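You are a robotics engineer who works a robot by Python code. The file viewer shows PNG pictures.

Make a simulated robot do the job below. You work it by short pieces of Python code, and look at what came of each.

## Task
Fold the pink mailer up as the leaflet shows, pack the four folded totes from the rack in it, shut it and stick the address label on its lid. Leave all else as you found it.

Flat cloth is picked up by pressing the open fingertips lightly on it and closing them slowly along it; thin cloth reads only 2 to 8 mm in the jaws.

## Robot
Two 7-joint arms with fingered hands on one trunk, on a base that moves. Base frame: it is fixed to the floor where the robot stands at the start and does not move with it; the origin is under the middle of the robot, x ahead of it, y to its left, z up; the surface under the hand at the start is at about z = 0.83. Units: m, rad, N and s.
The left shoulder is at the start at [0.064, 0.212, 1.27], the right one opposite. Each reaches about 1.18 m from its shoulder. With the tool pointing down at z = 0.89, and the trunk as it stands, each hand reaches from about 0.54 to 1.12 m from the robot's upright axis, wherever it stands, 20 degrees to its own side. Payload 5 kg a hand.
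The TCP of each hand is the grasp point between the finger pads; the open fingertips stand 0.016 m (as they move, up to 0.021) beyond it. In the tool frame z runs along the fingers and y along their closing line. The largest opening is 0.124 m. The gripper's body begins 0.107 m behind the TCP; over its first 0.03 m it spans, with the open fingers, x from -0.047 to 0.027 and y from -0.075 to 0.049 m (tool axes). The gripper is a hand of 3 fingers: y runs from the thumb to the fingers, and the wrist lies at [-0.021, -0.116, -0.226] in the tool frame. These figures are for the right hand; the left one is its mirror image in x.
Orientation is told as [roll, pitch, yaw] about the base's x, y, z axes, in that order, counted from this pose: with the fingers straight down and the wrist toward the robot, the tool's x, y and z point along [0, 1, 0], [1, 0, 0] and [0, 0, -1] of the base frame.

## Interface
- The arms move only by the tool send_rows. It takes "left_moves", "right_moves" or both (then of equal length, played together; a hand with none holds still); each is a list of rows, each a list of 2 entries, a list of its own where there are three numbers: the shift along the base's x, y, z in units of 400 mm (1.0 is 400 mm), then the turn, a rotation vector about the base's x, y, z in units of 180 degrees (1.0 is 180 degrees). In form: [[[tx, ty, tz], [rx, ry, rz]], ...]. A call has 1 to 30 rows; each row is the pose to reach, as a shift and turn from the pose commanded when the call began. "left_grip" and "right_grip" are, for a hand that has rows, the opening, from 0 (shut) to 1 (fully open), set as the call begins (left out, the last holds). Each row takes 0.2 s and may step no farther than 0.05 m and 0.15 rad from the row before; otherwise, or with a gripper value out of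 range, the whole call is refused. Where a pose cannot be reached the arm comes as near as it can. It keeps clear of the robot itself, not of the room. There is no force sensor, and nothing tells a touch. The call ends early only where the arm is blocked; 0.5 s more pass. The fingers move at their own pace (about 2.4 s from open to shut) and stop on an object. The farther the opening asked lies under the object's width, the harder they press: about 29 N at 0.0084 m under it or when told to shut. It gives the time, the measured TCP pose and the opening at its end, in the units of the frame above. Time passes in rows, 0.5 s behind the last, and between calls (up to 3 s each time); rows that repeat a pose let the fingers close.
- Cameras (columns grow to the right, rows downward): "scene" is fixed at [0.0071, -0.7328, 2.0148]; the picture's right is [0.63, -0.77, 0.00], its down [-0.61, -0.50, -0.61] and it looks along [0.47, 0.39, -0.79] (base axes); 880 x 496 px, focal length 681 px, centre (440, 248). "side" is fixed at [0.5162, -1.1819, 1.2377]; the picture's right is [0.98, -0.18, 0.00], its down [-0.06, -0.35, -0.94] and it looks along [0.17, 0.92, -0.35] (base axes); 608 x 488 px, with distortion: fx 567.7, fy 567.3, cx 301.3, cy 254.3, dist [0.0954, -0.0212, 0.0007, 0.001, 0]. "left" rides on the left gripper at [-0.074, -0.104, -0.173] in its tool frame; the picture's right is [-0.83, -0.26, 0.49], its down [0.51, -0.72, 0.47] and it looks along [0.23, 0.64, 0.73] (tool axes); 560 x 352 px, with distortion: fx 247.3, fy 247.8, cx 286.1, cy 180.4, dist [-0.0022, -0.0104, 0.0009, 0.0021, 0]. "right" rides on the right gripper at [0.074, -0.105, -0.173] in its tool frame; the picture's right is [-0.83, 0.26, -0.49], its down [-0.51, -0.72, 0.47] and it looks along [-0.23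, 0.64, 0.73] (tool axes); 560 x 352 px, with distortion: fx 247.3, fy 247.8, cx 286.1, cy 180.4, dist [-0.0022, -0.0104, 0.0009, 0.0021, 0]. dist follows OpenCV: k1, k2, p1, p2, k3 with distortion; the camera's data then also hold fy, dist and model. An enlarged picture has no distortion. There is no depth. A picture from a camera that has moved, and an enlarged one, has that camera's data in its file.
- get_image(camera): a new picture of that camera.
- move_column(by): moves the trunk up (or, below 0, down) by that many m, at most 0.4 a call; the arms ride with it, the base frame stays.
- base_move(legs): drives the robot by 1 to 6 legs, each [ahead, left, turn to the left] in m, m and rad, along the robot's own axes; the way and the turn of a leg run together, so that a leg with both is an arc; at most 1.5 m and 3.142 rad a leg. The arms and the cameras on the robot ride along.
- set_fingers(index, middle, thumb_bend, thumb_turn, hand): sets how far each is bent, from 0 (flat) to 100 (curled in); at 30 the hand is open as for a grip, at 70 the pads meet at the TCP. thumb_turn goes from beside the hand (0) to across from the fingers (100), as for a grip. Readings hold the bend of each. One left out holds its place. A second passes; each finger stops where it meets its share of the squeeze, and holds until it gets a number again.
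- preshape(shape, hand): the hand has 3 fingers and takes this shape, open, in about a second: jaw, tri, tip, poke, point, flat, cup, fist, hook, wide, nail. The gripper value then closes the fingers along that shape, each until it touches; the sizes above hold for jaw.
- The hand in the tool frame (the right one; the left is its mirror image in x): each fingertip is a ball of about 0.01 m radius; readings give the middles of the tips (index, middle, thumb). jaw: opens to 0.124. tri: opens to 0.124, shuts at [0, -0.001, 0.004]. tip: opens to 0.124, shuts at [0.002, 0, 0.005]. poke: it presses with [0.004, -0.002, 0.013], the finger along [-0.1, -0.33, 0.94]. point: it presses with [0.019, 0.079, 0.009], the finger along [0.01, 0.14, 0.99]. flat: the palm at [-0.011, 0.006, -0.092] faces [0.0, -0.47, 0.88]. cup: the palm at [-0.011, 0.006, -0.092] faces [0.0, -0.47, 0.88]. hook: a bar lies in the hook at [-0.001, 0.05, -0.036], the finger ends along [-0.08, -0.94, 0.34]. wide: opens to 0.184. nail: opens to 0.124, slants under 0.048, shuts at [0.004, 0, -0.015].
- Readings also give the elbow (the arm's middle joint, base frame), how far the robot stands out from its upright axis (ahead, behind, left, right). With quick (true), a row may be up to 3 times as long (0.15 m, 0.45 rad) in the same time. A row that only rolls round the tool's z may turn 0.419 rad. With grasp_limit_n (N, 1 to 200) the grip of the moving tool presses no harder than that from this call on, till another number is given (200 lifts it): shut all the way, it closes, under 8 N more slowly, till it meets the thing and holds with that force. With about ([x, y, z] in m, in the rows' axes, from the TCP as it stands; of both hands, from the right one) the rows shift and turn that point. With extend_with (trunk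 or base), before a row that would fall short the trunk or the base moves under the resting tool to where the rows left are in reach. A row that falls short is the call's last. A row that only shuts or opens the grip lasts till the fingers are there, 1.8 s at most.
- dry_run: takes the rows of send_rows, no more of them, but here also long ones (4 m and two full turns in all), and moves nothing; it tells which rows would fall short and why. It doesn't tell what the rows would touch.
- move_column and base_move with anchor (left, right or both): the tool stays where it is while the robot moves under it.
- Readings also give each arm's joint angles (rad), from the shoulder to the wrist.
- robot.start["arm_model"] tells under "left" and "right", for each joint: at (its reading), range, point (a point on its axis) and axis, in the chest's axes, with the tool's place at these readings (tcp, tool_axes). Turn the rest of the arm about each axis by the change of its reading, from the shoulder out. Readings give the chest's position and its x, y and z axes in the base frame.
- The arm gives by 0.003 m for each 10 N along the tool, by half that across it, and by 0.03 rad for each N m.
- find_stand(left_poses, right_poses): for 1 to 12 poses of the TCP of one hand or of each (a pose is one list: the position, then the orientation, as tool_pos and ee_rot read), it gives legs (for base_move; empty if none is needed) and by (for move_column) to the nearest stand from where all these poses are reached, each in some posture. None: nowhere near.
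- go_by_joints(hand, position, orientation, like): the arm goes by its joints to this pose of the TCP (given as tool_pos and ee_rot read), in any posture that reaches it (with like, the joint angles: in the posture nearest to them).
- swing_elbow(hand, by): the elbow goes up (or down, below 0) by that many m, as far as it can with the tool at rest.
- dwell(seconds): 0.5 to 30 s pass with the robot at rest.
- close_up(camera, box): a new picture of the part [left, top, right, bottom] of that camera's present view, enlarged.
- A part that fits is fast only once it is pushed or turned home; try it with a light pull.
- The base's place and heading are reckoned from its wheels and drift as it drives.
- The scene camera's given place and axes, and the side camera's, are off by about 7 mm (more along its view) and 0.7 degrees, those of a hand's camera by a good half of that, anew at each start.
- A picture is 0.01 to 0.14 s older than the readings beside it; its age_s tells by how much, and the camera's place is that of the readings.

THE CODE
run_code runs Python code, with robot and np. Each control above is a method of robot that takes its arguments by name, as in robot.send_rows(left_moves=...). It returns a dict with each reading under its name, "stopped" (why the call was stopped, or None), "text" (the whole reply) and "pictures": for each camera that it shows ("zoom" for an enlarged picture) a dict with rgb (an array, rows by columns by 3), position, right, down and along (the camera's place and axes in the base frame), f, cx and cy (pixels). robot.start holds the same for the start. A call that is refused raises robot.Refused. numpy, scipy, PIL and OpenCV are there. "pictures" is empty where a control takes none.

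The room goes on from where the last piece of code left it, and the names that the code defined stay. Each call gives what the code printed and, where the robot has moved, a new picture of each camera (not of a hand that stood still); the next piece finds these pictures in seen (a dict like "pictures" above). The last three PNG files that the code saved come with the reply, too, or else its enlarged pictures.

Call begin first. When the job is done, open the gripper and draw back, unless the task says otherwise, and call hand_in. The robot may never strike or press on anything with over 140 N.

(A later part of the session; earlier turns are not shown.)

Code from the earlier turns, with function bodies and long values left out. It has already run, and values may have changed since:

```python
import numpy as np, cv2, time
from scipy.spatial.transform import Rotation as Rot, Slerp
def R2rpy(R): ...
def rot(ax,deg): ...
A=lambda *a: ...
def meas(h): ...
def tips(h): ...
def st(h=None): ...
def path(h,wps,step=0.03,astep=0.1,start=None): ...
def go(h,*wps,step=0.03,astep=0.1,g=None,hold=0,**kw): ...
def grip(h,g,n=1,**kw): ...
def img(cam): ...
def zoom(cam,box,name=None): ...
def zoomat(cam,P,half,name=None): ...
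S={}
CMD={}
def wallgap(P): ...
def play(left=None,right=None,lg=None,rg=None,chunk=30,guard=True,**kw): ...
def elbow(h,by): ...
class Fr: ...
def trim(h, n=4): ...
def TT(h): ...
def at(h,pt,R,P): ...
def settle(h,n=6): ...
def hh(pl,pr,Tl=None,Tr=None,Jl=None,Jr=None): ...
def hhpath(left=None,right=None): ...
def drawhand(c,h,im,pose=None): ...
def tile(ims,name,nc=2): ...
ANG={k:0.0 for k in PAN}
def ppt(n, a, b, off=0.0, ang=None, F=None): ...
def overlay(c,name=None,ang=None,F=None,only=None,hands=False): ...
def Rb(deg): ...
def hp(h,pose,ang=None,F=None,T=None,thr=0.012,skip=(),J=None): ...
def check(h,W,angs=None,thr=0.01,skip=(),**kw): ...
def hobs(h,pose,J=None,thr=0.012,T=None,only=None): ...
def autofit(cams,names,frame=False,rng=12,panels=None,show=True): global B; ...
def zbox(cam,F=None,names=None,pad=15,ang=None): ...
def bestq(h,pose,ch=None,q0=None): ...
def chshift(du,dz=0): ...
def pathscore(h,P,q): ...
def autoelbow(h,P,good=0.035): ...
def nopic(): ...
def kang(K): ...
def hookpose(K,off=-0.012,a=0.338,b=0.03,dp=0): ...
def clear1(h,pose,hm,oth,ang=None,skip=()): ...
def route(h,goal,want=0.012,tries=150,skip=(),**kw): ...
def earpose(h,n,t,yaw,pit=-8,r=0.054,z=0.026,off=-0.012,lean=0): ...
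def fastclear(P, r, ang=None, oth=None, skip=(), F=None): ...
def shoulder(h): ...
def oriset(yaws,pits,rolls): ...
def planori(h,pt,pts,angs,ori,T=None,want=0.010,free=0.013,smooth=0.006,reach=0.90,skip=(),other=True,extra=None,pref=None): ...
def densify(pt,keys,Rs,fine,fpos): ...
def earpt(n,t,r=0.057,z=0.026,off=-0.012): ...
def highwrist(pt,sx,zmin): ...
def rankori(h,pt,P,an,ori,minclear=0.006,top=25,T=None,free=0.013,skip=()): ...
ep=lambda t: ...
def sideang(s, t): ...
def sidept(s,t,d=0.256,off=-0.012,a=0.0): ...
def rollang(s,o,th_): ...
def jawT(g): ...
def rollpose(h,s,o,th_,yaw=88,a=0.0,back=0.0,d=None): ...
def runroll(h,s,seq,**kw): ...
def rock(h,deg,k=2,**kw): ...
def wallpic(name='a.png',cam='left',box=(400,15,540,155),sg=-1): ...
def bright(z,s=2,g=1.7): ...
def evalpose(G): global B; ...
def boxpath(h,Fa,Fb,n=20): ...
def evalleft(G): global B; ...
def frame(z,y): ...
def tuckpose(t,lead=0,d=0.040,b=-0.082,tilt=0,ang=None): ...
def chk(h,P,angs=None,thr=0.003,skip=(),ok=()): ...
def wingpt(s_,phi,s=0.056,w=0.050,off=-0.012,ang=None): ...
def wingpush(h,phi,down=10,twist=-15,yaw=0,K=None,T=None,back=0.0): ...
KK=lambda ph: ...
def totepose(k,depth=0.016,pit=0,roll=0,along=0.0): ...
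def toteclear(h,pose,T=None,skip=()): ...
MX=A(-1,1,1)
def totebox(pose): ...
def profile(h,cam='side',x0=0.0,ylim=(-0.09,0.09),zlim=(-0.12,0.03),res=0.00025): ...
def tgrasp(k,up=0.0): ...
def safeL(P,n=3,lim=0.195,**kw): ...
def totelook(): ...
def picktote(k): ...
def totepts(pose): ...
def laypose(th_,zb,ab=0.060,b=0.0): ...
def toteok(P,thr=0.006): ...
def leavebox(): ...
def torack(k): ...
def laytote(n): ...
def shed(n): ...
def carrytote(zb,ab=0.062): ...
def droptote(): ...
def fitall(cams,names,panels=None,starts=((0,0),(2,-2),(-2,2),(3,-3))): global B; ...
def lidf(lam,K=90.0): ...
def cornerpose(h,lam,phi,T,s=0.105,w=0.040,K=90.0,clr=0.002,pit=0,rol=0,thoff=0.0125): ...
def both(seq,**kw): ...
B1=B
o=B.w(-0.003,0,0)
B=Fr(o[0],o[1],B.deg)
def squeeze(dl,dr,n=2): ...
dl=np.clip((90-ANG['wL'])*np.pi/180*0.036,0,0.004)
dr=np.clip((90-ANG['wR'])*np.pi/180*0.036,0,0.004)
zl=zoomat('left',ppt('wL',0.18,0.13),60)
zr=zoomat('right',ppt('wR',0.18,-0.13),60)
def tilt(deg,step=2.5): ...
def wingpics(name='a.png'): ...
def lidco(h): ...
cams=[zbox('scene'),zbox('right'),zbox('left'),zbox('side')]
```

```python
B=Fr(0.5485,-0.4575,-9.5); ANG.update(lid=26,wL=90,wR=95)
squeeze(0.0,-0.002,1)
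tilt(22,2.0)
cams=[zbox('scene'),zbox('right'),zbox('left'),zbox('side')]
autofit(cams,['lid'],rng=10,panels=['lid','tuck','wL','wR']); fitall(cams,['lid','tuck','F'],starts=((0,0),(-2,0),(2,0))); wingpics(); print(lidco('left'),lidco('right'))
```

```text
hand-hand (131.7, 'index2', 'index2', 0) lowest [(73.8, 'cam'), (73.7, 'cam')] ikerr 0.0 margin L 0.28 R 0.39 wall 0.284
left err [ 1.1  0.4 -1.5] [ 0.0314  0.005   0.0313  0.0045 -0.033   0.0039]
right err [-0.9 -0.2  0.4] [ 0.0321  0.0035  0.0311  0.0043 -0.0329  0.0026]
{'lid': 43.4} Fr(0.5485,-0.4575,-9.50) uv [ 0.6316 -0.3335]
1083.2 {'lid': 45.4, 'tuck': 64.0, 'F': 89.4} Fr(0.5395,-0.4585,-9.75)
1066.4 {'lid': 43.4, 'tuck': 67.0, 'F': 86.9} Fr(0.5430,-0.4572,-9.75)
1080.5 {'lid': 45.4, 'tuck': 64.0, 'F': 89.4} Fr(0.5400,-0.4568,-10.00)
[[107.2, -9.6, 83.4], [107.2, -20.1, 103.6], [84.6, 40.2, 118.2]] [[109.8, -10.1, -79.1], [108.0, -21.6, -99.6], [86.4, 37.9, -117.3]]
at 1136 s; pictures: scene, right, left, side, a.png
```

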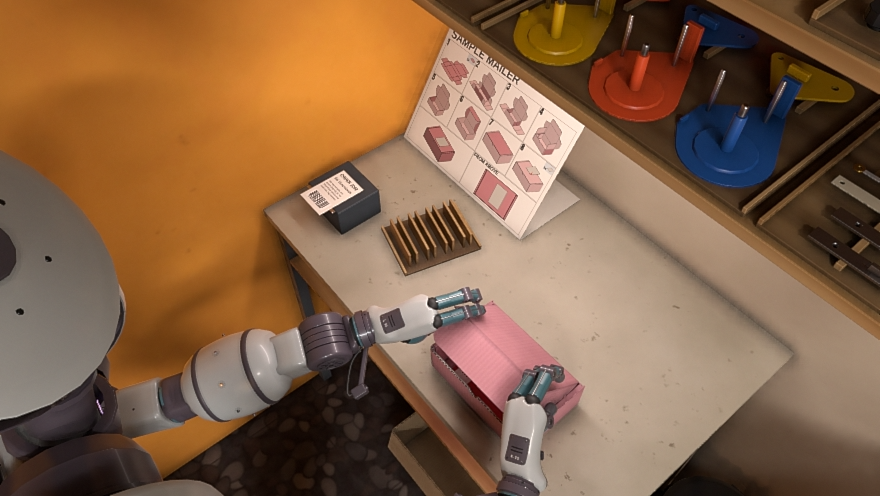

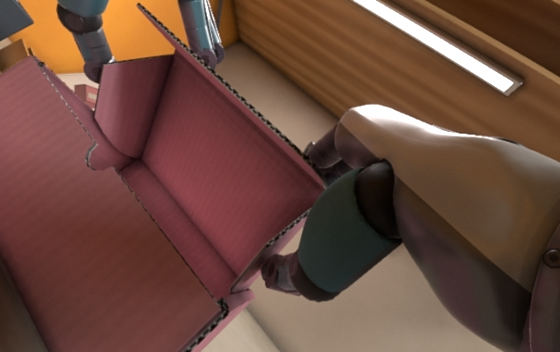

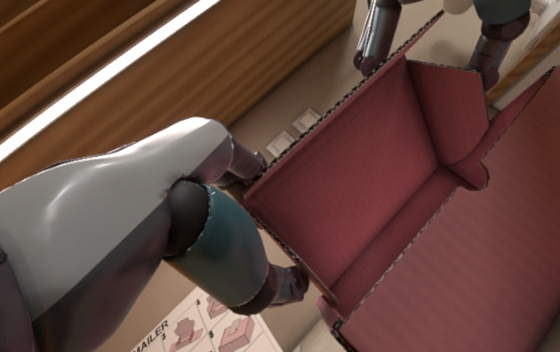

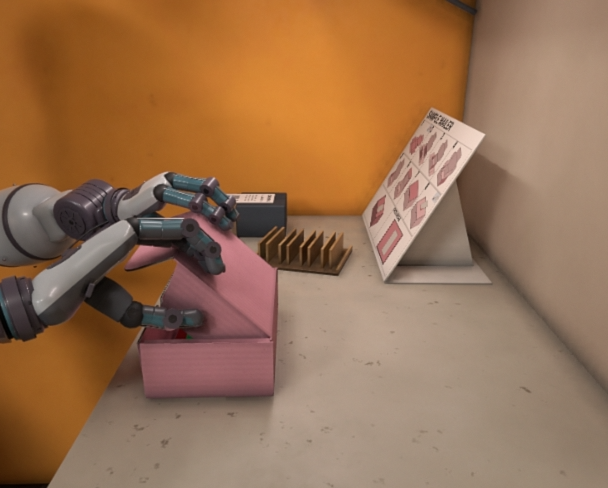

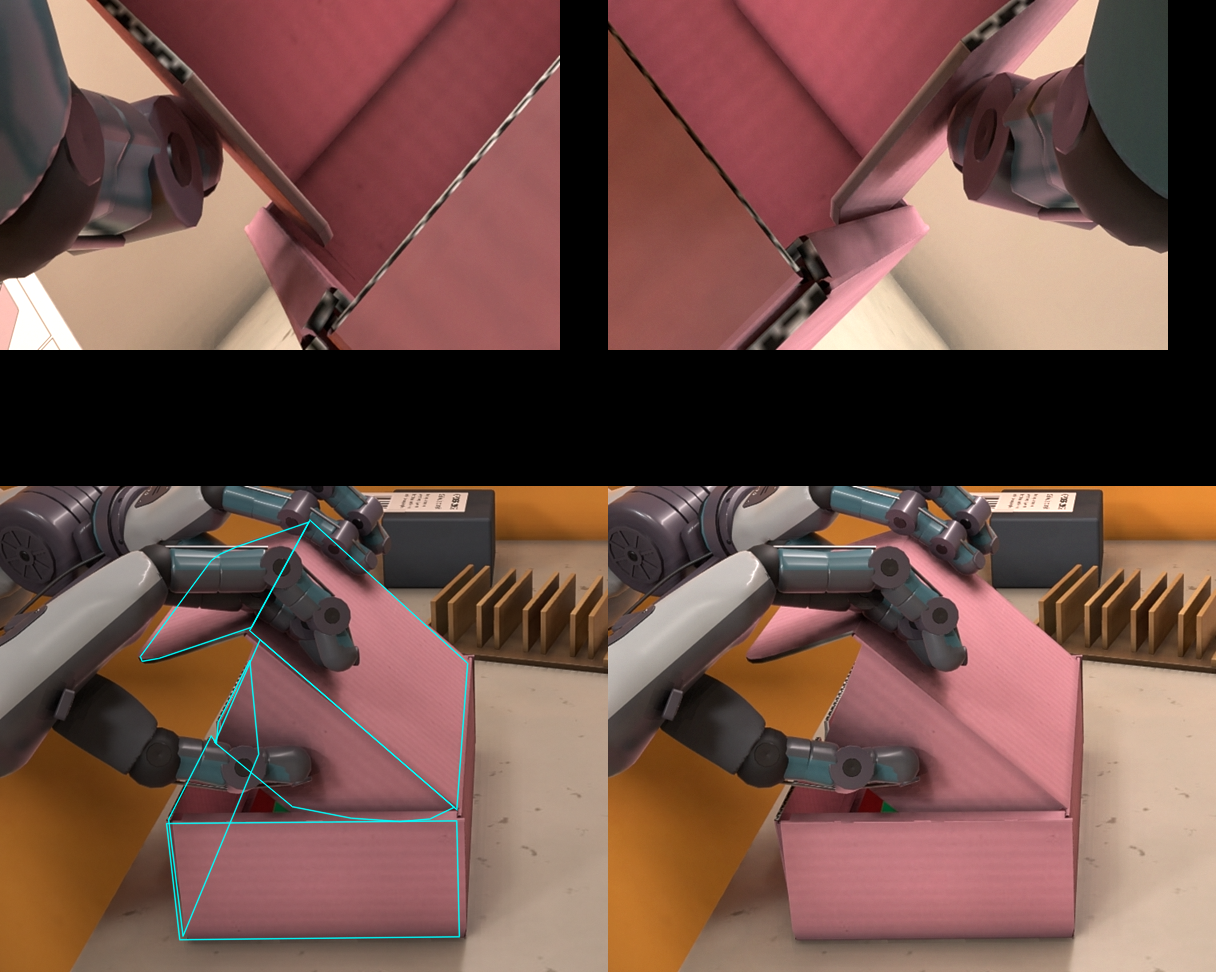

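```python
B=Fr(0.5425,-0.4578,-9.75); ANG.update(lid=45,K=89.5,F=87,tuck=62,wL=88.5,wR=88.5)
def lidtip(lam,s,b,off=0.0115,K=89.8):
    an,o,sx,wx,bx=lidf(lam,K); return o+sx*s-wx*off+bx*b
W={}; lams=np.linspace(45,67,12)
for h,sg in(('left',1),('right',-1)):
    p,R=CMD[h]; T=TT(h); an,o,sx,wx,bx=lidf(45,89.8); t0=p+R@T[0]; s0,b0,w0=(t0-o)@sx,(t0-o)@bx,-(t0-o)@wx; print(h,round(s0,4),round(b0,4),round(w0,4),np.degrees(R2rpy(B.R.T@R)).round(0))
    R1=B.RD(0,-22,-sg*62); sl=Slerp([0,1],Rot.from_matrix([R,R1])); W[h]=[]
    for i,l in enumerate(lams):
        f=min(1,i/8); Rk=sl(f).as_matrix(); an,o,sx,wx,bx=lidf(l,89.8); P=lidtip(l,s0+0.004*f,b0,w0); pk=P-Rk@T[0]
        ex=max(0,w0-(-(pk+Rk@T[1]-o)@wx)); W[h].append((pk-wx*ex,Rk))
    check(h,W[h],[{'K':89.8,'lid':l+0.2} for l in lams],thr=0.006)
    print([np.round(B.l(p+R@T[2])[1:]*1000).tolist() for p,R in W[h]])
hhpath(left=W['left'],right=W['right'])
```

```text
left 0.1108 0.0819 0.0084 [ 36. -57. -53.]
 near: lid/index3 -4@0, lid/index2 -3@0, tuck/index2 -3@0, wL/thumb3 -3@0, wL/thumb2 -1@0, lid/middle3 5@11, lid/index1 5@0, tuck/index1 5@0 | n 12
hand-hand (132.2, 'index2', 'index2', 8) lowest [(73.8, 'cam'), (73.7, 'cam')] ikerr 0.0 margin L 0.29 R 0.46 wall 0.046
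[[117.0, 107.0], [119.0, 108.0], [122.0, 109.0], [125.0, 110.0], [128.0, 111.0], [131.0, 112.0], [134.0, 113.0], [136.0, 114.0], [139.0, 114.0], [139.0, 111.0], [139.0, 108.0], [139.0, 104.0]]
right 0.1107 -0.0803 0.0091 [-37. -56.  56.]
 near: lid/index3 -3@0, lid/index2 -2@0, tuck/index2 -2@0, wR/thumb3 -1@0, wR/thumb2 1@0, lid/middle3 4@11, lid/index1 5@0, tuck/index1 5@0 | n 12
hand-hand (131.7, 'index2', 'index2', 8) lowest [(73.8, 'cam'), (73.7, 'cam')] ikerr 0.0 margin L 0.37 R 0.04 wall 0.301
[[-118.0, 108.0], [-121.0, 109.0], [-123.0, 110.0], [-126.0, 111.0], [-129.0, 112.0], [-131.0, 112.0], [-134.0, 113.0], [-136.0, 114.0], [-138.0, 115.0], [-138.0, 111.0], [-138.0, 108.0], [-138.0, 104.0]]
hand-hand (128.4, 'index2', 'index2', 8) lowest [(73.8, 'cam'), (73.7, 'cam')] ikerr 0.0 margin L 0.29 R 0.04 wall 0.046
at 1136 s; pictures: none, as the robot has not moved
```

```python
def pushpath(h,R1,l1=67,n=12,nf=8,ds=0.0):
    p,R=CMD[h]; T=TT(h); l0=ANG['lid']+ANG['K']-90; an,o,sx,wx,bx=lidf(l0,89.8); t0=p+R@T[0]; s0,b0,w0=(t0-o)@sx,(t0-o)@bx,-(t0-o)@wx
    sl=Slerp([0,1],Rot.from_matrix([R,R1])); W=[]; L=np.linspace(l0,l1,n)
    for i,l in enumerate(L):
        f=min(1,i/nf); Rk=sl(f).as_matrix(); an,o,sx,wx,bx=lidf(l,89.8); pk=lidtip(l,s0+ds*f,b0,w0)-Rk@T[0]
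        ex=max(0,w0-(-(pk+Rk@T[1]-o)@wx)); W.append((pk-wx*ex,Rk))
    return W,L
for r,pi,y in((30,-52,65),(25,-50,70),(30,-45,60),(20,-45,60),(40,-55,75)):
    out=[]
    for h,sg in(('left',1),('right',-1)):
        Wk,L=pushpath(h,B.RD(sg*r,pi,-sg*y)); s,inf=pathscore(h,Wk,np.array(S[h+'_joint angles'])); b=bestq(h,Wk[-1])
        out.append((inf[1:],np.round(b[1:4],2).tolist(),np.round(B.l(Wk[-1][0]+Wk[-1][1]@TT(h)[2])[1:]*1000).tolist()))
    print((r,pi,y),out,hp('right',Wk[-1],{'K':89.8,'lid':67.2},thr=0.006))
```

```text
(30, -52, 65) [((0.37, 0.115, 0.129), [0.4, 0.12, 0.24], [124.0, 77.0]), ((0.46, 0.104, 9.0), [0.54, 0.1, 0.97], [-123.0, 77.0])] [('lid', 'index3', -3.9), ('eFR', 'thumb3', -0.8), ('oR', 'thumb3', -5.4), ('sR', 'thumb3', -5.4), ('iR', 'thumb3', 1.2), ('wR', 'thumb3', 4.2)]
(25, -50, 70) [((0.37, 0.113, 0.062), [0.44, 0.11, 0.27], [126.0, 78.0]), ((0.46, 0.106, 9.0), [0.61, 0.11, 1.16], [-125.0, 78.0])] [('lid', 'index3', -3.9), ('eFR', 'thumb3', 1.8), ('oR', 'thumb3', -3.0), ('sR', 'thumb3', -3.0), ('iR', 'thumb3', 3.5)]
(30, -45, 60) [((0.32, 0.13, 0.157), [0.32, 0.15, 0.23], [127.0, 82.0]), ((0.44, 0.119, 9.0), [0.45, 0.14, 1.2], [-127.0, 83.0])] [('lid', 'index3', -3.9), ('eFR', 'thumb3', 5.6), ('oR', 'thumb3', 0.9), ('sR', 'thumb3', 0.9)]
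(20, -45, 60) [((0.34, 0.13, 0.094), [0.36, 0.14, 0.25], [127.0, 82.0]), ((0.46, 0.119, 9.0), [0.51, 0.13, 1.1], [-126.0, 82.0])] [('lid', 'index3', -3.9), ('eFR', 'thumb3', 4.6), ('oR', 'thumb3', -0.0), ('sR', 'thumb3', -0.0), ('iR', 'thumb3', 5.8)]
(40, -55, 75) [((0.37, 0.091, 0.128), [0.46, 0.09, 0.25], [123.0, 75.0]), ((0.46, 0.079, 9.0), [0.61, 0.08, 0.94], [-123.0, 76.0])] [('lid', 'index3', -3.9), ('eFR', 'thumb3', -1.1), ('oR', 'thumb3', -6.3), ('oR', 'thumb2', 5.9), ('sR', 'thumb3', -6.3), ('sR', 'thumb2', 5.9), ('iR', 'thumb3', 0.5), ('wR', 'thumb3', 3.9)]
at 1136 s; pictures: none, as the robot has not moved
```

```python
def tuckgrip(lam,t,T,d=0.032,b=0.0,clr=0.001,K=89.8,thoff=0.0125,foff=0.0125):
    an,o,sx,wx,bx=lidf(lam,K); an['tuck']=t; Pt=ppt('tuck',0.296+d,b,-thoff,an)
    for pi in np.arange(-70,45,0.25):
        R=B.RD(0,pi,0); p=Pt-R@T[2]; dd=min(-((p+R@T[i]-o)@wx) for i in(0,1))-foff
        if dd<=clr: return (p,R),an,pi,float((p+R@T[0]-o)@sx)
B_keep=B
for du in(0,0.04,0.08):
    o=B_keep.w(du,0,0); B=Fr(o[0],o[1],B_keep.deg); out=[]
    for g in(0.42,):
        for lam,t in((45,62),(55,85),(62,100),(70,100)):
            po,an,pi,sf=tuckgrip(lam,t,jawT(g)); b=bestq('right',po); out.append((lam,t,pi,round(sf,3),np.round(b[1:3],2).tolist() if b else None,[x for x in hp('right',po,an,T=jawT(g),thr=0.004) if x[1][-1]!='3']))
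    stop=(B.w(0.092,0,0.045),B.RD(0,0,-90)); stop=(stop[0],Rb(12)@stop[1]); b=bestq('left',stop)
    print(du,out,'stop',np.round(b[1:4],2),hobs('left',stop,T=jawT(0.9)*MX,thr=0.03),hh(stop,po,jawT(0.9)*MX,jawT(g)))
B=B_keep
print(hh(CMD['left'],tuckgrip(45,62,jawT(0.42))[0],None,jawT(0.42)))
```

```text
0 [(45, 62, np.float64(14.5), 0.109, [0.49, 0.13], []), (55, 85, np.float64(-3.25), 0.104, [0.31, 0.2], []), (62, 100, np.float64(-13.25), 0.098, [0.26, 0.2], []), (70, 100, np.float64(-21.25), 0.098, [0.24, 0.21], [])] stop [0.79 0.13 0.26] [('table', 'middle3', 26.3)] (73.2, 'palm', 'middle2')
0.04 [(45, 62, np.float64(14.5), 0.109, [0.54, 0.1], []), (55, 85, np.float64(-3.25), 0.104, [0.41, 0.2], []), (62, 100, np.float64(-13.25), 0.098, [0.35, 0.18], []), (70, 100, np.float64(-21.25), 0.098, [0.33, 0.18], [])] stop [0.76 0.13 0.28] [('table', 'middle3', 26.3)] (73.2, 'palm', 'middle2')
0.08 [(45, 62, np.float64(14.5), 0.109, [0.56, 0.08], []), (55, 85, np.float64(-3.25), 0.104, [0.51, 0.17], []), (62, 100, np.float64(-13.25), 0.098, [0.45, 0.16], []), (70, 100, np.float64(-21.25), 0.098, [0.42, 0.16], [])] stop [0.65 0.1  0.33] [('table', 'middle3', 26.3)] (73.2, 'palm', 'middle2')
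(52.2, 'index2', 'index3')
at 1136 s; pictures: none, as the robot has not moved
```

```python
tilt(6,2.0)
grip('right',0.55,n=3); p,R=CMD['right']
an,o,sx,wx,bx=lidf(50)
W=[(p-wx*0.012-bx*0.012+A(0,0,0.012),R),(p+A(0,0,0.06)-bx*0.03-R@A(0,0,0.02),R)]
print(hp('right',W[0],thr=0.008),hp('right',W[1],thr=0.008)); go('right',*W,step=0.012)
cams=[zbox('scene'),zbox('right'),zbox('left'),zbox('side')]
autofit(cams,['lid'],rng=10,panels=['lid','tuck','wL','wR']); fitall(cams,['lid','tuck','F'],starts=((0,0),(-2,0),(2,0)))
tile([overlay(c,only=['F','oL','oR','lid','tuck']) for c in cams],'a.png')
```

```text
hand-hand (132.6, 'index2', 'index2', 0) lowest [(41.4, 'cam'), (41.7, 'cam')] ikerr 0.0 margin L 0.39 R 0.48 wall 0.304
left err [-0.1  0.  -1.2] [ 0.0329  0.005   0.0313  0.0045 -0.0341  0.003 ]
right err [-0.4  1.  -1.4] [ 0.0321  0.0035  0.0311  0.0043 -0.0329  0.0026]
[] []
{'lid': 51.4} Fr(0.5425,-0.4578,-9.75) uv [ 0.6258 -0.335 ]
1046.2 {'lid': 51.4, 'tuck': 61.5, 'F': 87.5} Fr(0.5405,-0.4573,-9.00)
1046.1 {'lid': 51.4, 'tuck': 61.5, 'F': 87.5} Fr(0.5405,-0.4570,-9.00)
1046.7 {'lid': 51.4, 'tuck': 61.5, 'F': 87.5} Fr(0.5405,-0.4571,-9.00)
at 1141 s; pictures: scene, right, left, side, a.png
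```

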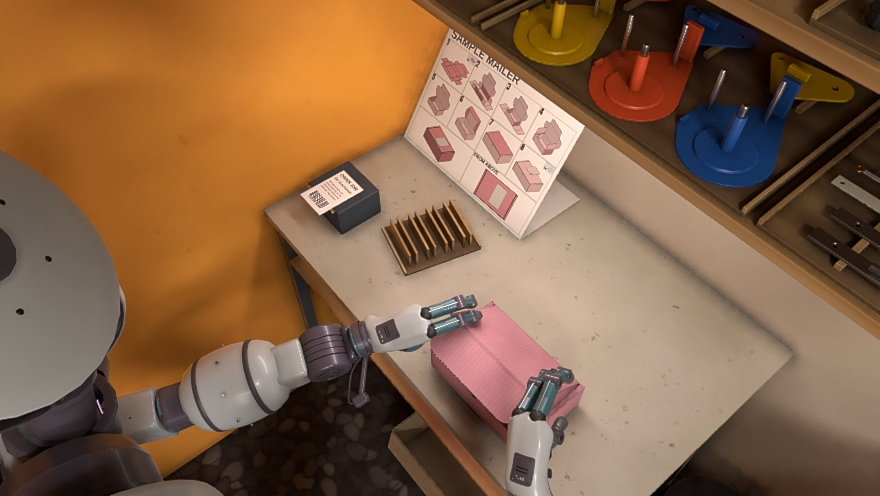

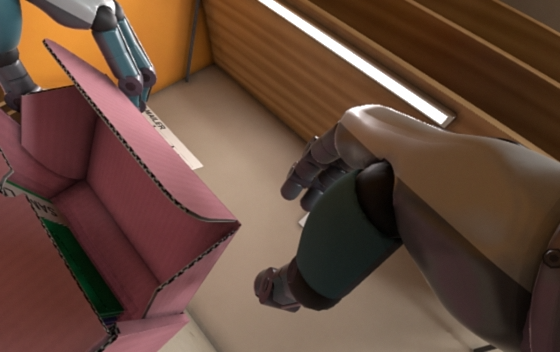

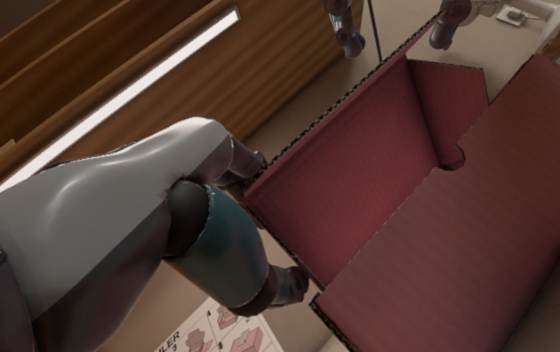

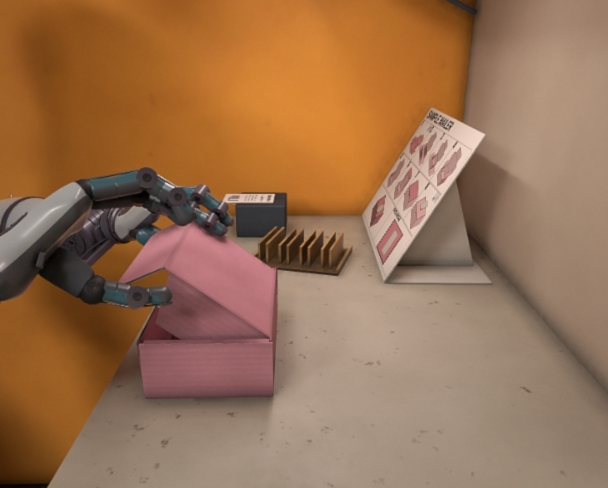

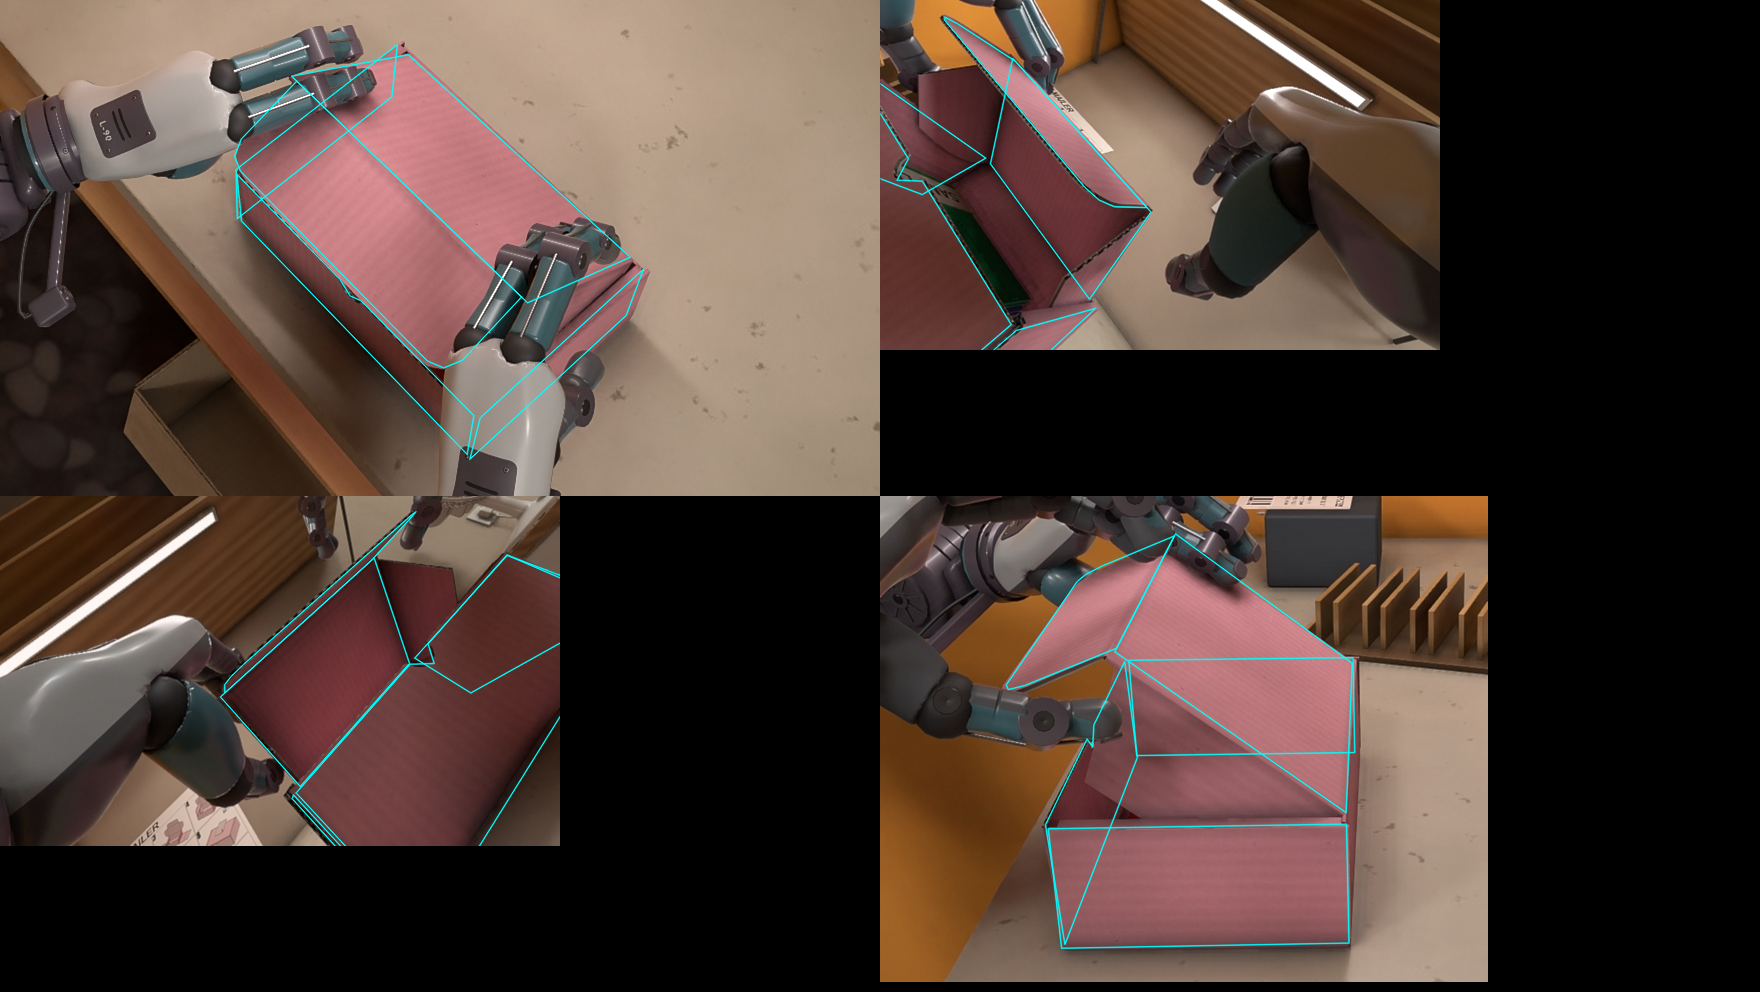

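```python
grip('right',0.42,n=2); settle('right'); TG=TT('right')
lam0=ANG['lid']+ANG['K']-90; po,an,pi,sf=tuckgrip(lam0,61.5,TG,b=-0.005,clr=0.0); print(lam0,pi,sf)
pre=(po[0]-po[1]@A(0,0,0.03),po[1])
route('right',pre,want=0.015); trim('right',2); st('right')
cams=[zbox('scene'),zbox('right'),zbox('side')]
fitall(cams,['lid','tuck','F'],starts=((0,0),(2,0)))
lam0=ANG['lid']+ANG['K']-90; po,an,pi,sf=tuckgrip(lam0,ANG['tuck'],TG,b=-0.005,clr=0.0)
go('right',(po[0]-po[1]@A(0,0,0.008),po[1]),step=0.008); go('right',po,step=0.003); st('right')
z=zoomat('side',B.w(-0.04,0,0.12),110); im=overlay(z,only=['F','oR','lid','tuck']); drawhand(z,'right',im); tile([im,img('right')['rgb']],'a.png')
```

```text
right bend [53.0, 53.0, 53.0, 100.0] tips [[0.0077, 0.0353, 0.0047], [-0.0157, 0.036, 0.0051], [0.0001, -0.0365, 0.0033]]
50.900000000000006 9.25 0.11028307400564066
route right vias 2
autoelbow right (np.float64(0.0), 0.0, 0.148, 9.0) -> (np.float64(0.0), 0.03, 0.148, 9.0) by -0.005
trim right [ 0.6  1.1 -0.7] [0.18 0.06 0.32]
right pos [ 0.5095 -0.4564  1.0222] rpy [ 0.2  9.3 -8.7] gap 0.0506 err mm [-0.4 -0.1 -0.1] deg [-0.  0. -0.] bend [53.0, 53.0, 53.0, 100.0]
   q [0.857, 0.295, -0.564, 2.108, 0.386, -1.983, 0.628] elb [0.1591, -0.6617, 0.9729] tips [[0.5434, -0.4536, 1.0123], [0.5414, -0.4771, 1.0113], [0.4734, -0.4508, 1.0249]]
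607.3 {'lid': 52.9, 'tuck': 58.5, 'F': 87.0} Fr(0.5405,-0.4606,-9.25)
624.6 {'lid': 53.4, 'tuck': 57.5, 'F': 86.5} Fr(0.5414,-0.4610,-9.50)
right pos [ 0.502  -0.4593  0.9916] rpy [-0.2  8.9 -9.9] gap 0.0505 err mm [-0.4  0.3  0.8] deg [-0.2 -0.  -0.3] bend [53.0, 53.0, 53.0, 100.0]
   q [0.799, 0.318, -0.578, 2.115, 0.349, -1.932, 0.639] elb [0.1323, -0.6659, 0.9603] tips [[0.5361, -0.4572, 0.9819], [0.5328, -0.4806, 0.9812], [0.466, -0.453, 0.994]]
at 1151 s; pictures: scene, right, side, a.png
```

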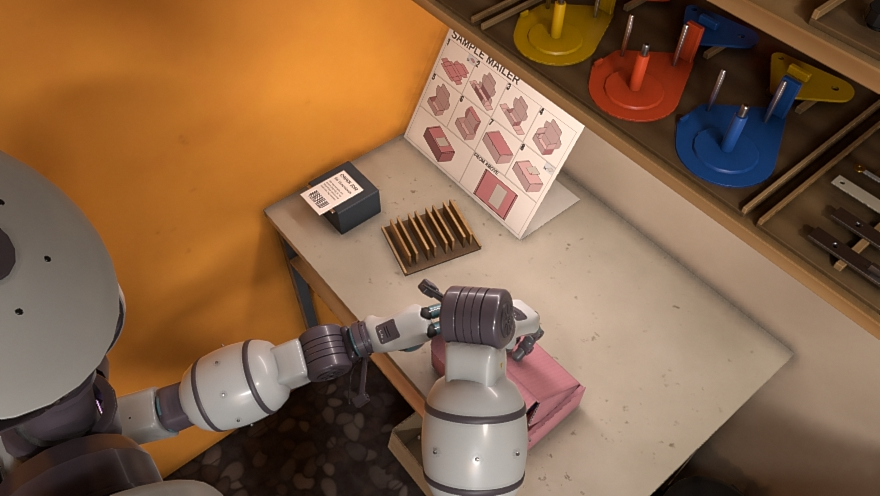

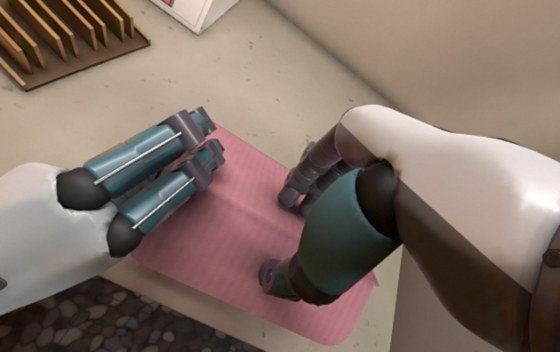

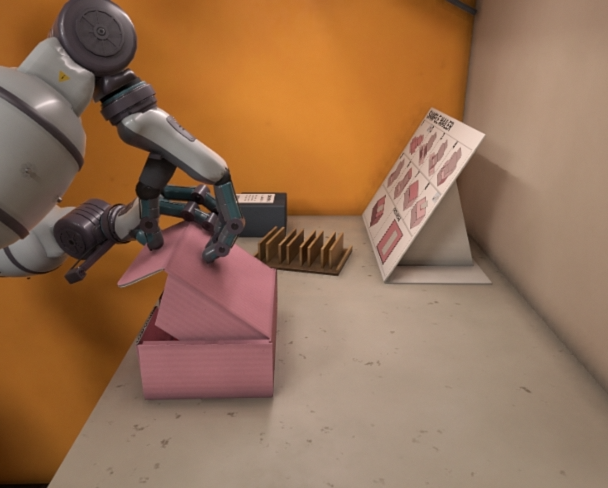

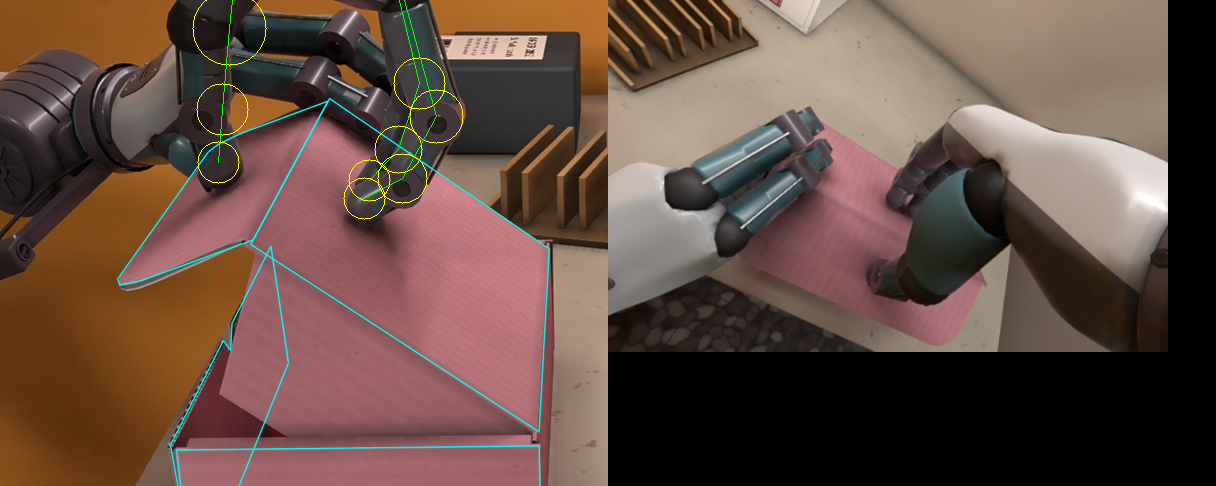

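```python
B=Fr(0.5412,-0.4580,-9.2); ANG.update(lid=53,tuck=60,F=87)
grip('left',0.55,n=3); p,R=CMD['left']; an,o,sx,wx,bx=lidf(52)
W=[(p-wx*0.012+bx*0.012+A(0,0,0.012),R),(p+A(0,0,0.05)+bx*0.05-R@A(0,0,0.01),R)]
safeL(path('left',W,0.012))
s1=zoomat('side',B.w(-0.04,0,0.12),110)
grip('left',0.85,n=3); settle('left'); TS=TT('left')
Rs_=Rb(12)@B.RD(0,0,-90); d=Rs_@(TS[0]-TS[2]); Rs_=rot('z',-np.degrees(np.arctan2(d@B.R[:,0],-(d@B.R[:,1]))))@Rs_
stop=at('left',(TS[0]+TS[2])/2,Rs_,B.w(0.0895,-0.005,0.04)); print(B.l(stop[0]+TS@Rs_.T).round(4).tolist(),hp('left',stop,thr=0.01),hh(stop,CMD['right']))
vias=[(B.w(0.07,0.17,0.16),B.RD(0,-20,-75)),(stop[0]+B.R@A(0.045,0.04,0.10),Rs_),(stop[0]+B.R@A(0.015,0,0.0),Rs_)]
P=path('left',vias,0.025); check('left',P,thr=0.025)
tile([overlay(s1,only=['F','oR','lid','tuck'])],'a.png',1)
```

```text
left bend [36.0, 36.0, 35.0, 98.0] tips [[-0.0097, 0.0631, 0.0043], [0.0152, 0.0624, 0.0058], [0.0017, -0.0636, 0.0041]]
[[0.0895, -0.0686, 0.0411], [0.1134, -0.0658, 0.0344], [0.0895, 0.0586, 0.0389]] [('K', 'index3', 1.2), ('K', 'thumb3', 1.2), ('K', 'thumb2', 3.4), ('K', 'index2', 3.6), ('lid', 'thumb2', 4.8), ('lid', 'index2', 5.5), ('lid', 'thumb3', 8.3), ('lid', 'index3', 9.4)] (52.6, 'palm', 'middle1')
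 near: K/index3 16@23, K/thumb3 16@23, K/thumb2 18@23, K/index2 19@23, lid/thumb2 20@23, lid/index2 20@23, lid/thumb3 22@23, lid/index3 22@23, table/middle3 24@23 | n 24
hand-hand (66.5, 'palm', 'middle1', 23) lowest [(23.9, 'middle3'), (139.9, 'middle3')] ikerr 0.0 margin L 0.28 R 0.08 wall -0.007
at 1158 s; pictures: scene, left, side, a.png
```

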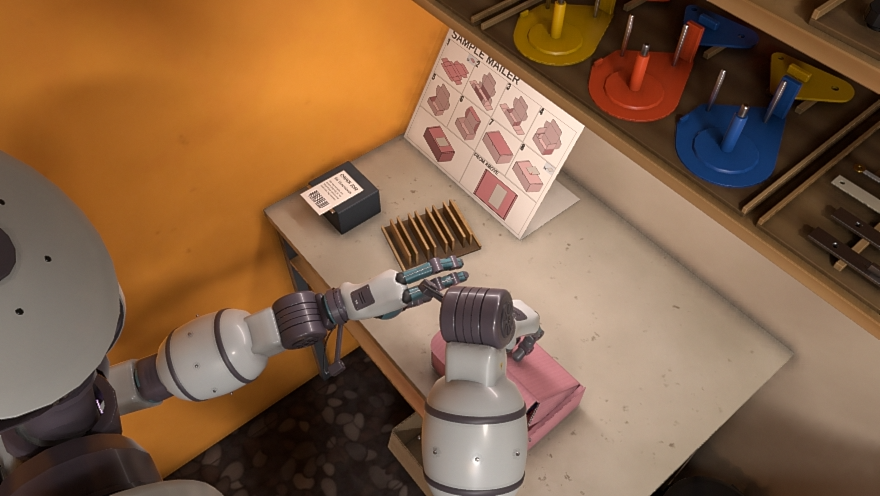

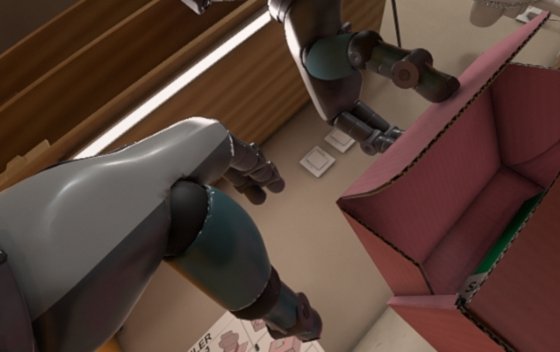

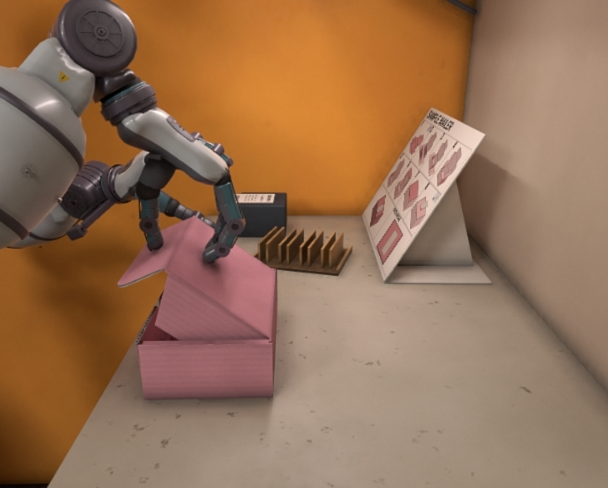

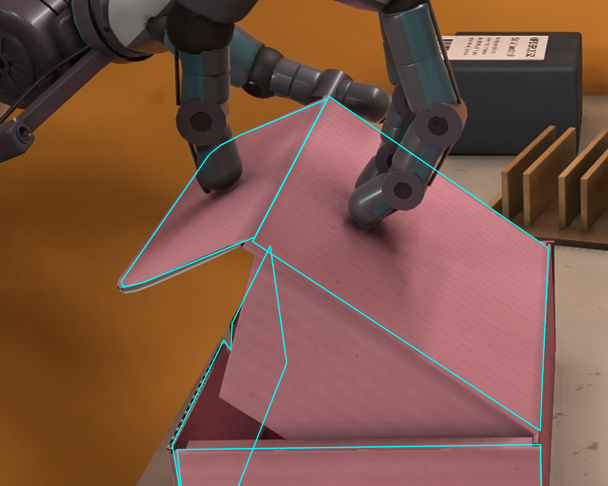

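```python
print([np.round(bestq('left',p)[1:4],2).tolist() for p in P[::3]])
chk('left',P,thr=0.006)
safeL(P,n=2,lim=0.21); print('wall',wallgap(S['left_elbow'])); trim('left',2); st('left')
cams=[zbox('scene'),zbox('right'),zbox('left'),zbox('side')]
fitall(cams,['lid','tuck','F'],starts=((0,0),(2,0),(-2,0)))
tile([overlay(c,only=['F','K','oL','oR','lid','tuck']) for c in cams],'a.png')
```

```text
[[0.28, 0.16, 0.21], [0.31, 0.16, 0.24], [0.41, 0.14, 0.27], [0.48, 0.11, 0.33], [0.44, 0.1, 0.27], [0.49, 0.11, 0.25], [0.51, 0.12, 0.29], [0.74, 0.16, 0.26]]
wall 0.350436
trim left [ 0.3  0.2 -0.5] [-0.08 -0.25  0.07]
left pos [ 0.6486 -0.48    0.8726] rpy [-11.7  -0.1 -94.1] gap 0.108 err mm [0.  0.  0.3] deg [-0.  0. -0.] bend [36.0, 36.0, 35.0, 98.0]
   q [1.04, 0.178, -0.581, 1.196, 1.143, -1.508, -0.792] elb [0.3851, -0.0935, 1.0224] tips [[0.6351, -0.5416, 0.8691], [0.6578, -0.5432, 0.8639], [0.6528, -0.4163, 0.8684]]
721.0 {'lid': 53.5, 'tuck': 56.5, 'F': 86.0} Fr(0.5412,-0.4600,-9.95)
719.6 {'lid': 53.5, 'tuck': 56.5, 'F': 86.0} Fr(0.5412,-0.4598,-9.95)
704.0 {'lid': 53.0, 'tuck': 57.5, 'F': 86.5} Fr(0.5402,-0.4597,-9.70)
at 1174 s; pictures: scene, left, side, a.png
```

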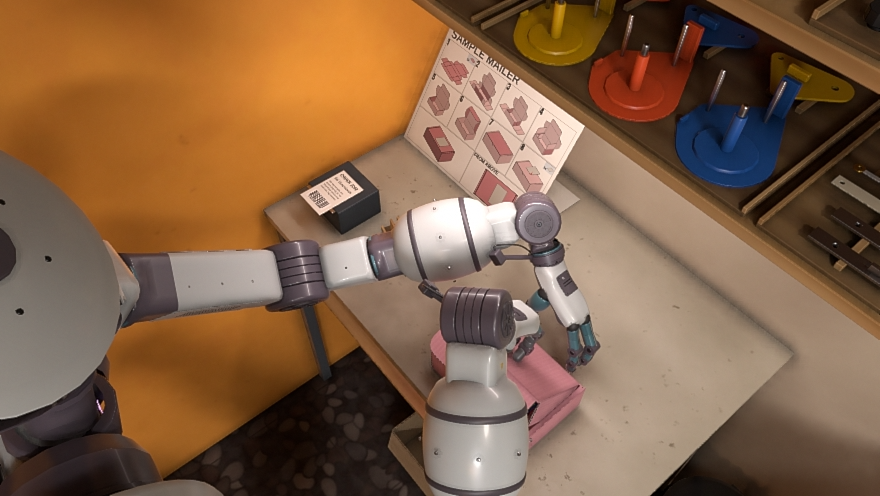

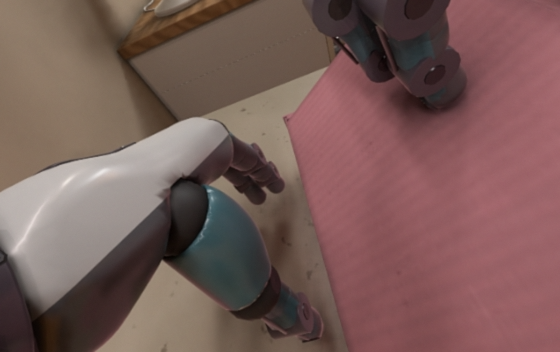

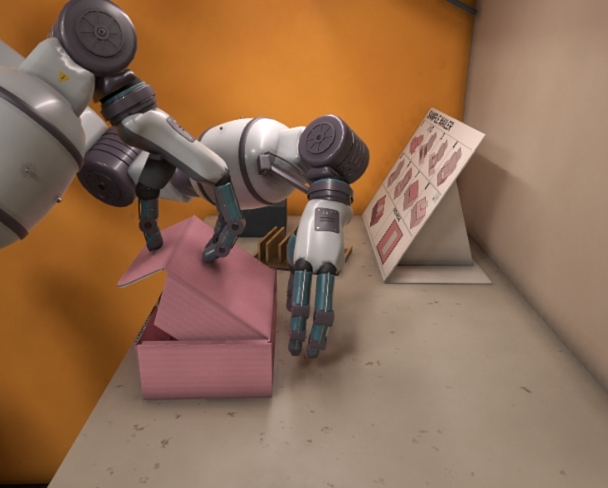

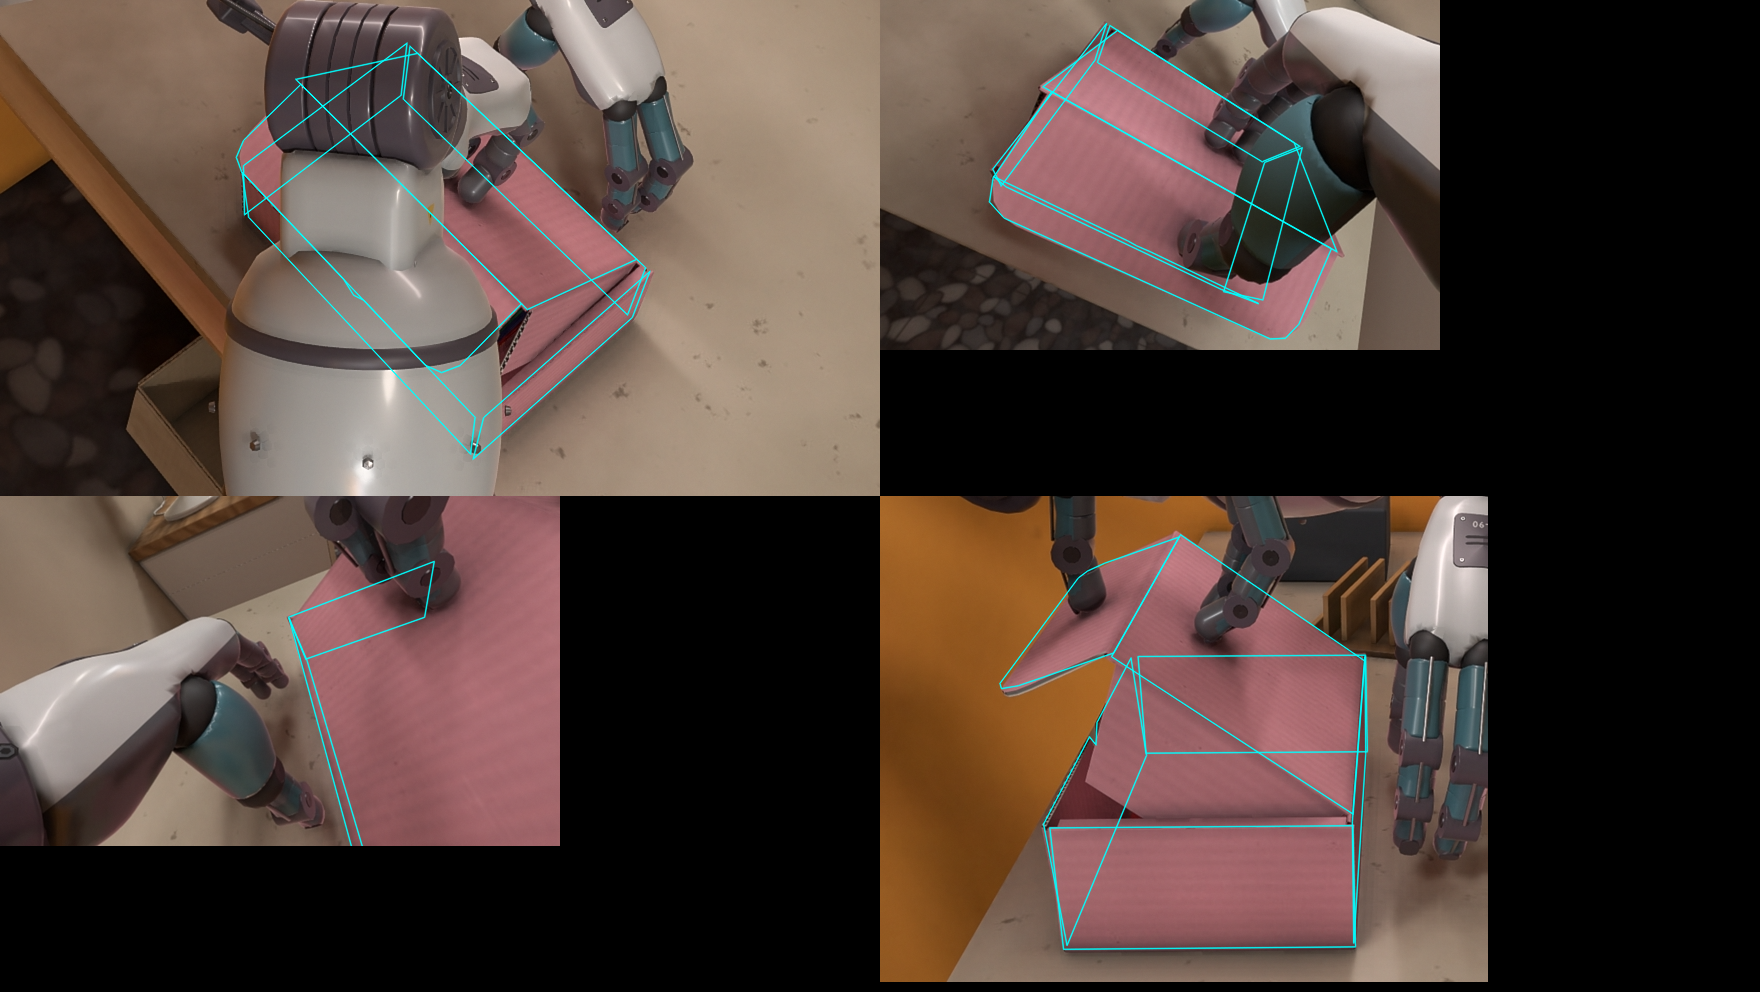

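```python
B=Fr(0.5412,-0.4592,-9.7)
Rs_=Rb(12)@B.RD(0,0,-90); d=Rs_@(TS[0]-TS[2]); Rs_=rot('z',-np.degrees(np.arctan2(d@B.R[:,0],-(d@B.R[:,1]))))@Rs_
stop=at('left',(TS[0]+TS[2])/2,Rs_,B.w(0.0885,-0.005,0.04)); go('left',stop,step=0.004)
def tuckseq(seq,**kw):
    W=[tuckgrip(l,t,TG,b=-0.005,**kw)[0] for l,t in seq]; assert hhpath(right=W)>15
    go('right',*W,step=0.004,astep=0.05); p,R=meas('right'); print('err',((p-CMD['right'][0])@B.R*1000).round(1),TT('right')[:,1:].round(4).ravel(),'left',TT('left').round(4).tolist())
    ANG.update(lid=seq[-1][0]+90-ANG['K'],tuck=seq[-1][1])
def sidepic(name='a.png'):
    z=zoomat('side',B.w(-0.06,-0.09,0.095),62); z2=zbox('side',names=['F','K','oR','lid','tuck'])
    tile([overlay(z,only=['F','oR','lid','tuck']),bright(z,1,1.3),overlay(z2,only=['F','K','oR','lid','tuck']),zoom('right',[100,150,420,352])['rgb']],name); return z,z2
tuckseq([(53,62),(53,66),(53.5,71),(54,76),(54.5,81),(55,86)],clr=0.002)
z,z2=sidepic()
```

```text
hand-hand (56.0, 'palm', 'middle1', 0) lowest [(23.9, 'middle3'), (131.2, 'thumb3')] ikerr 0.0 margin L 0.49 R 0.13 wall 0.343
err [-0.8  0.7  2.7] [ 0.0343  0.0044  0.0355  0.0054 -0.0386  0.003 ] left [[-0.0082, 0.0624, 0.0053], [0.0152, 0.0624, 0.0058], [0.0005, -0.0632, 0.0029]]
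at 1177 s; pictures: scene, right, left, side, a.png
```

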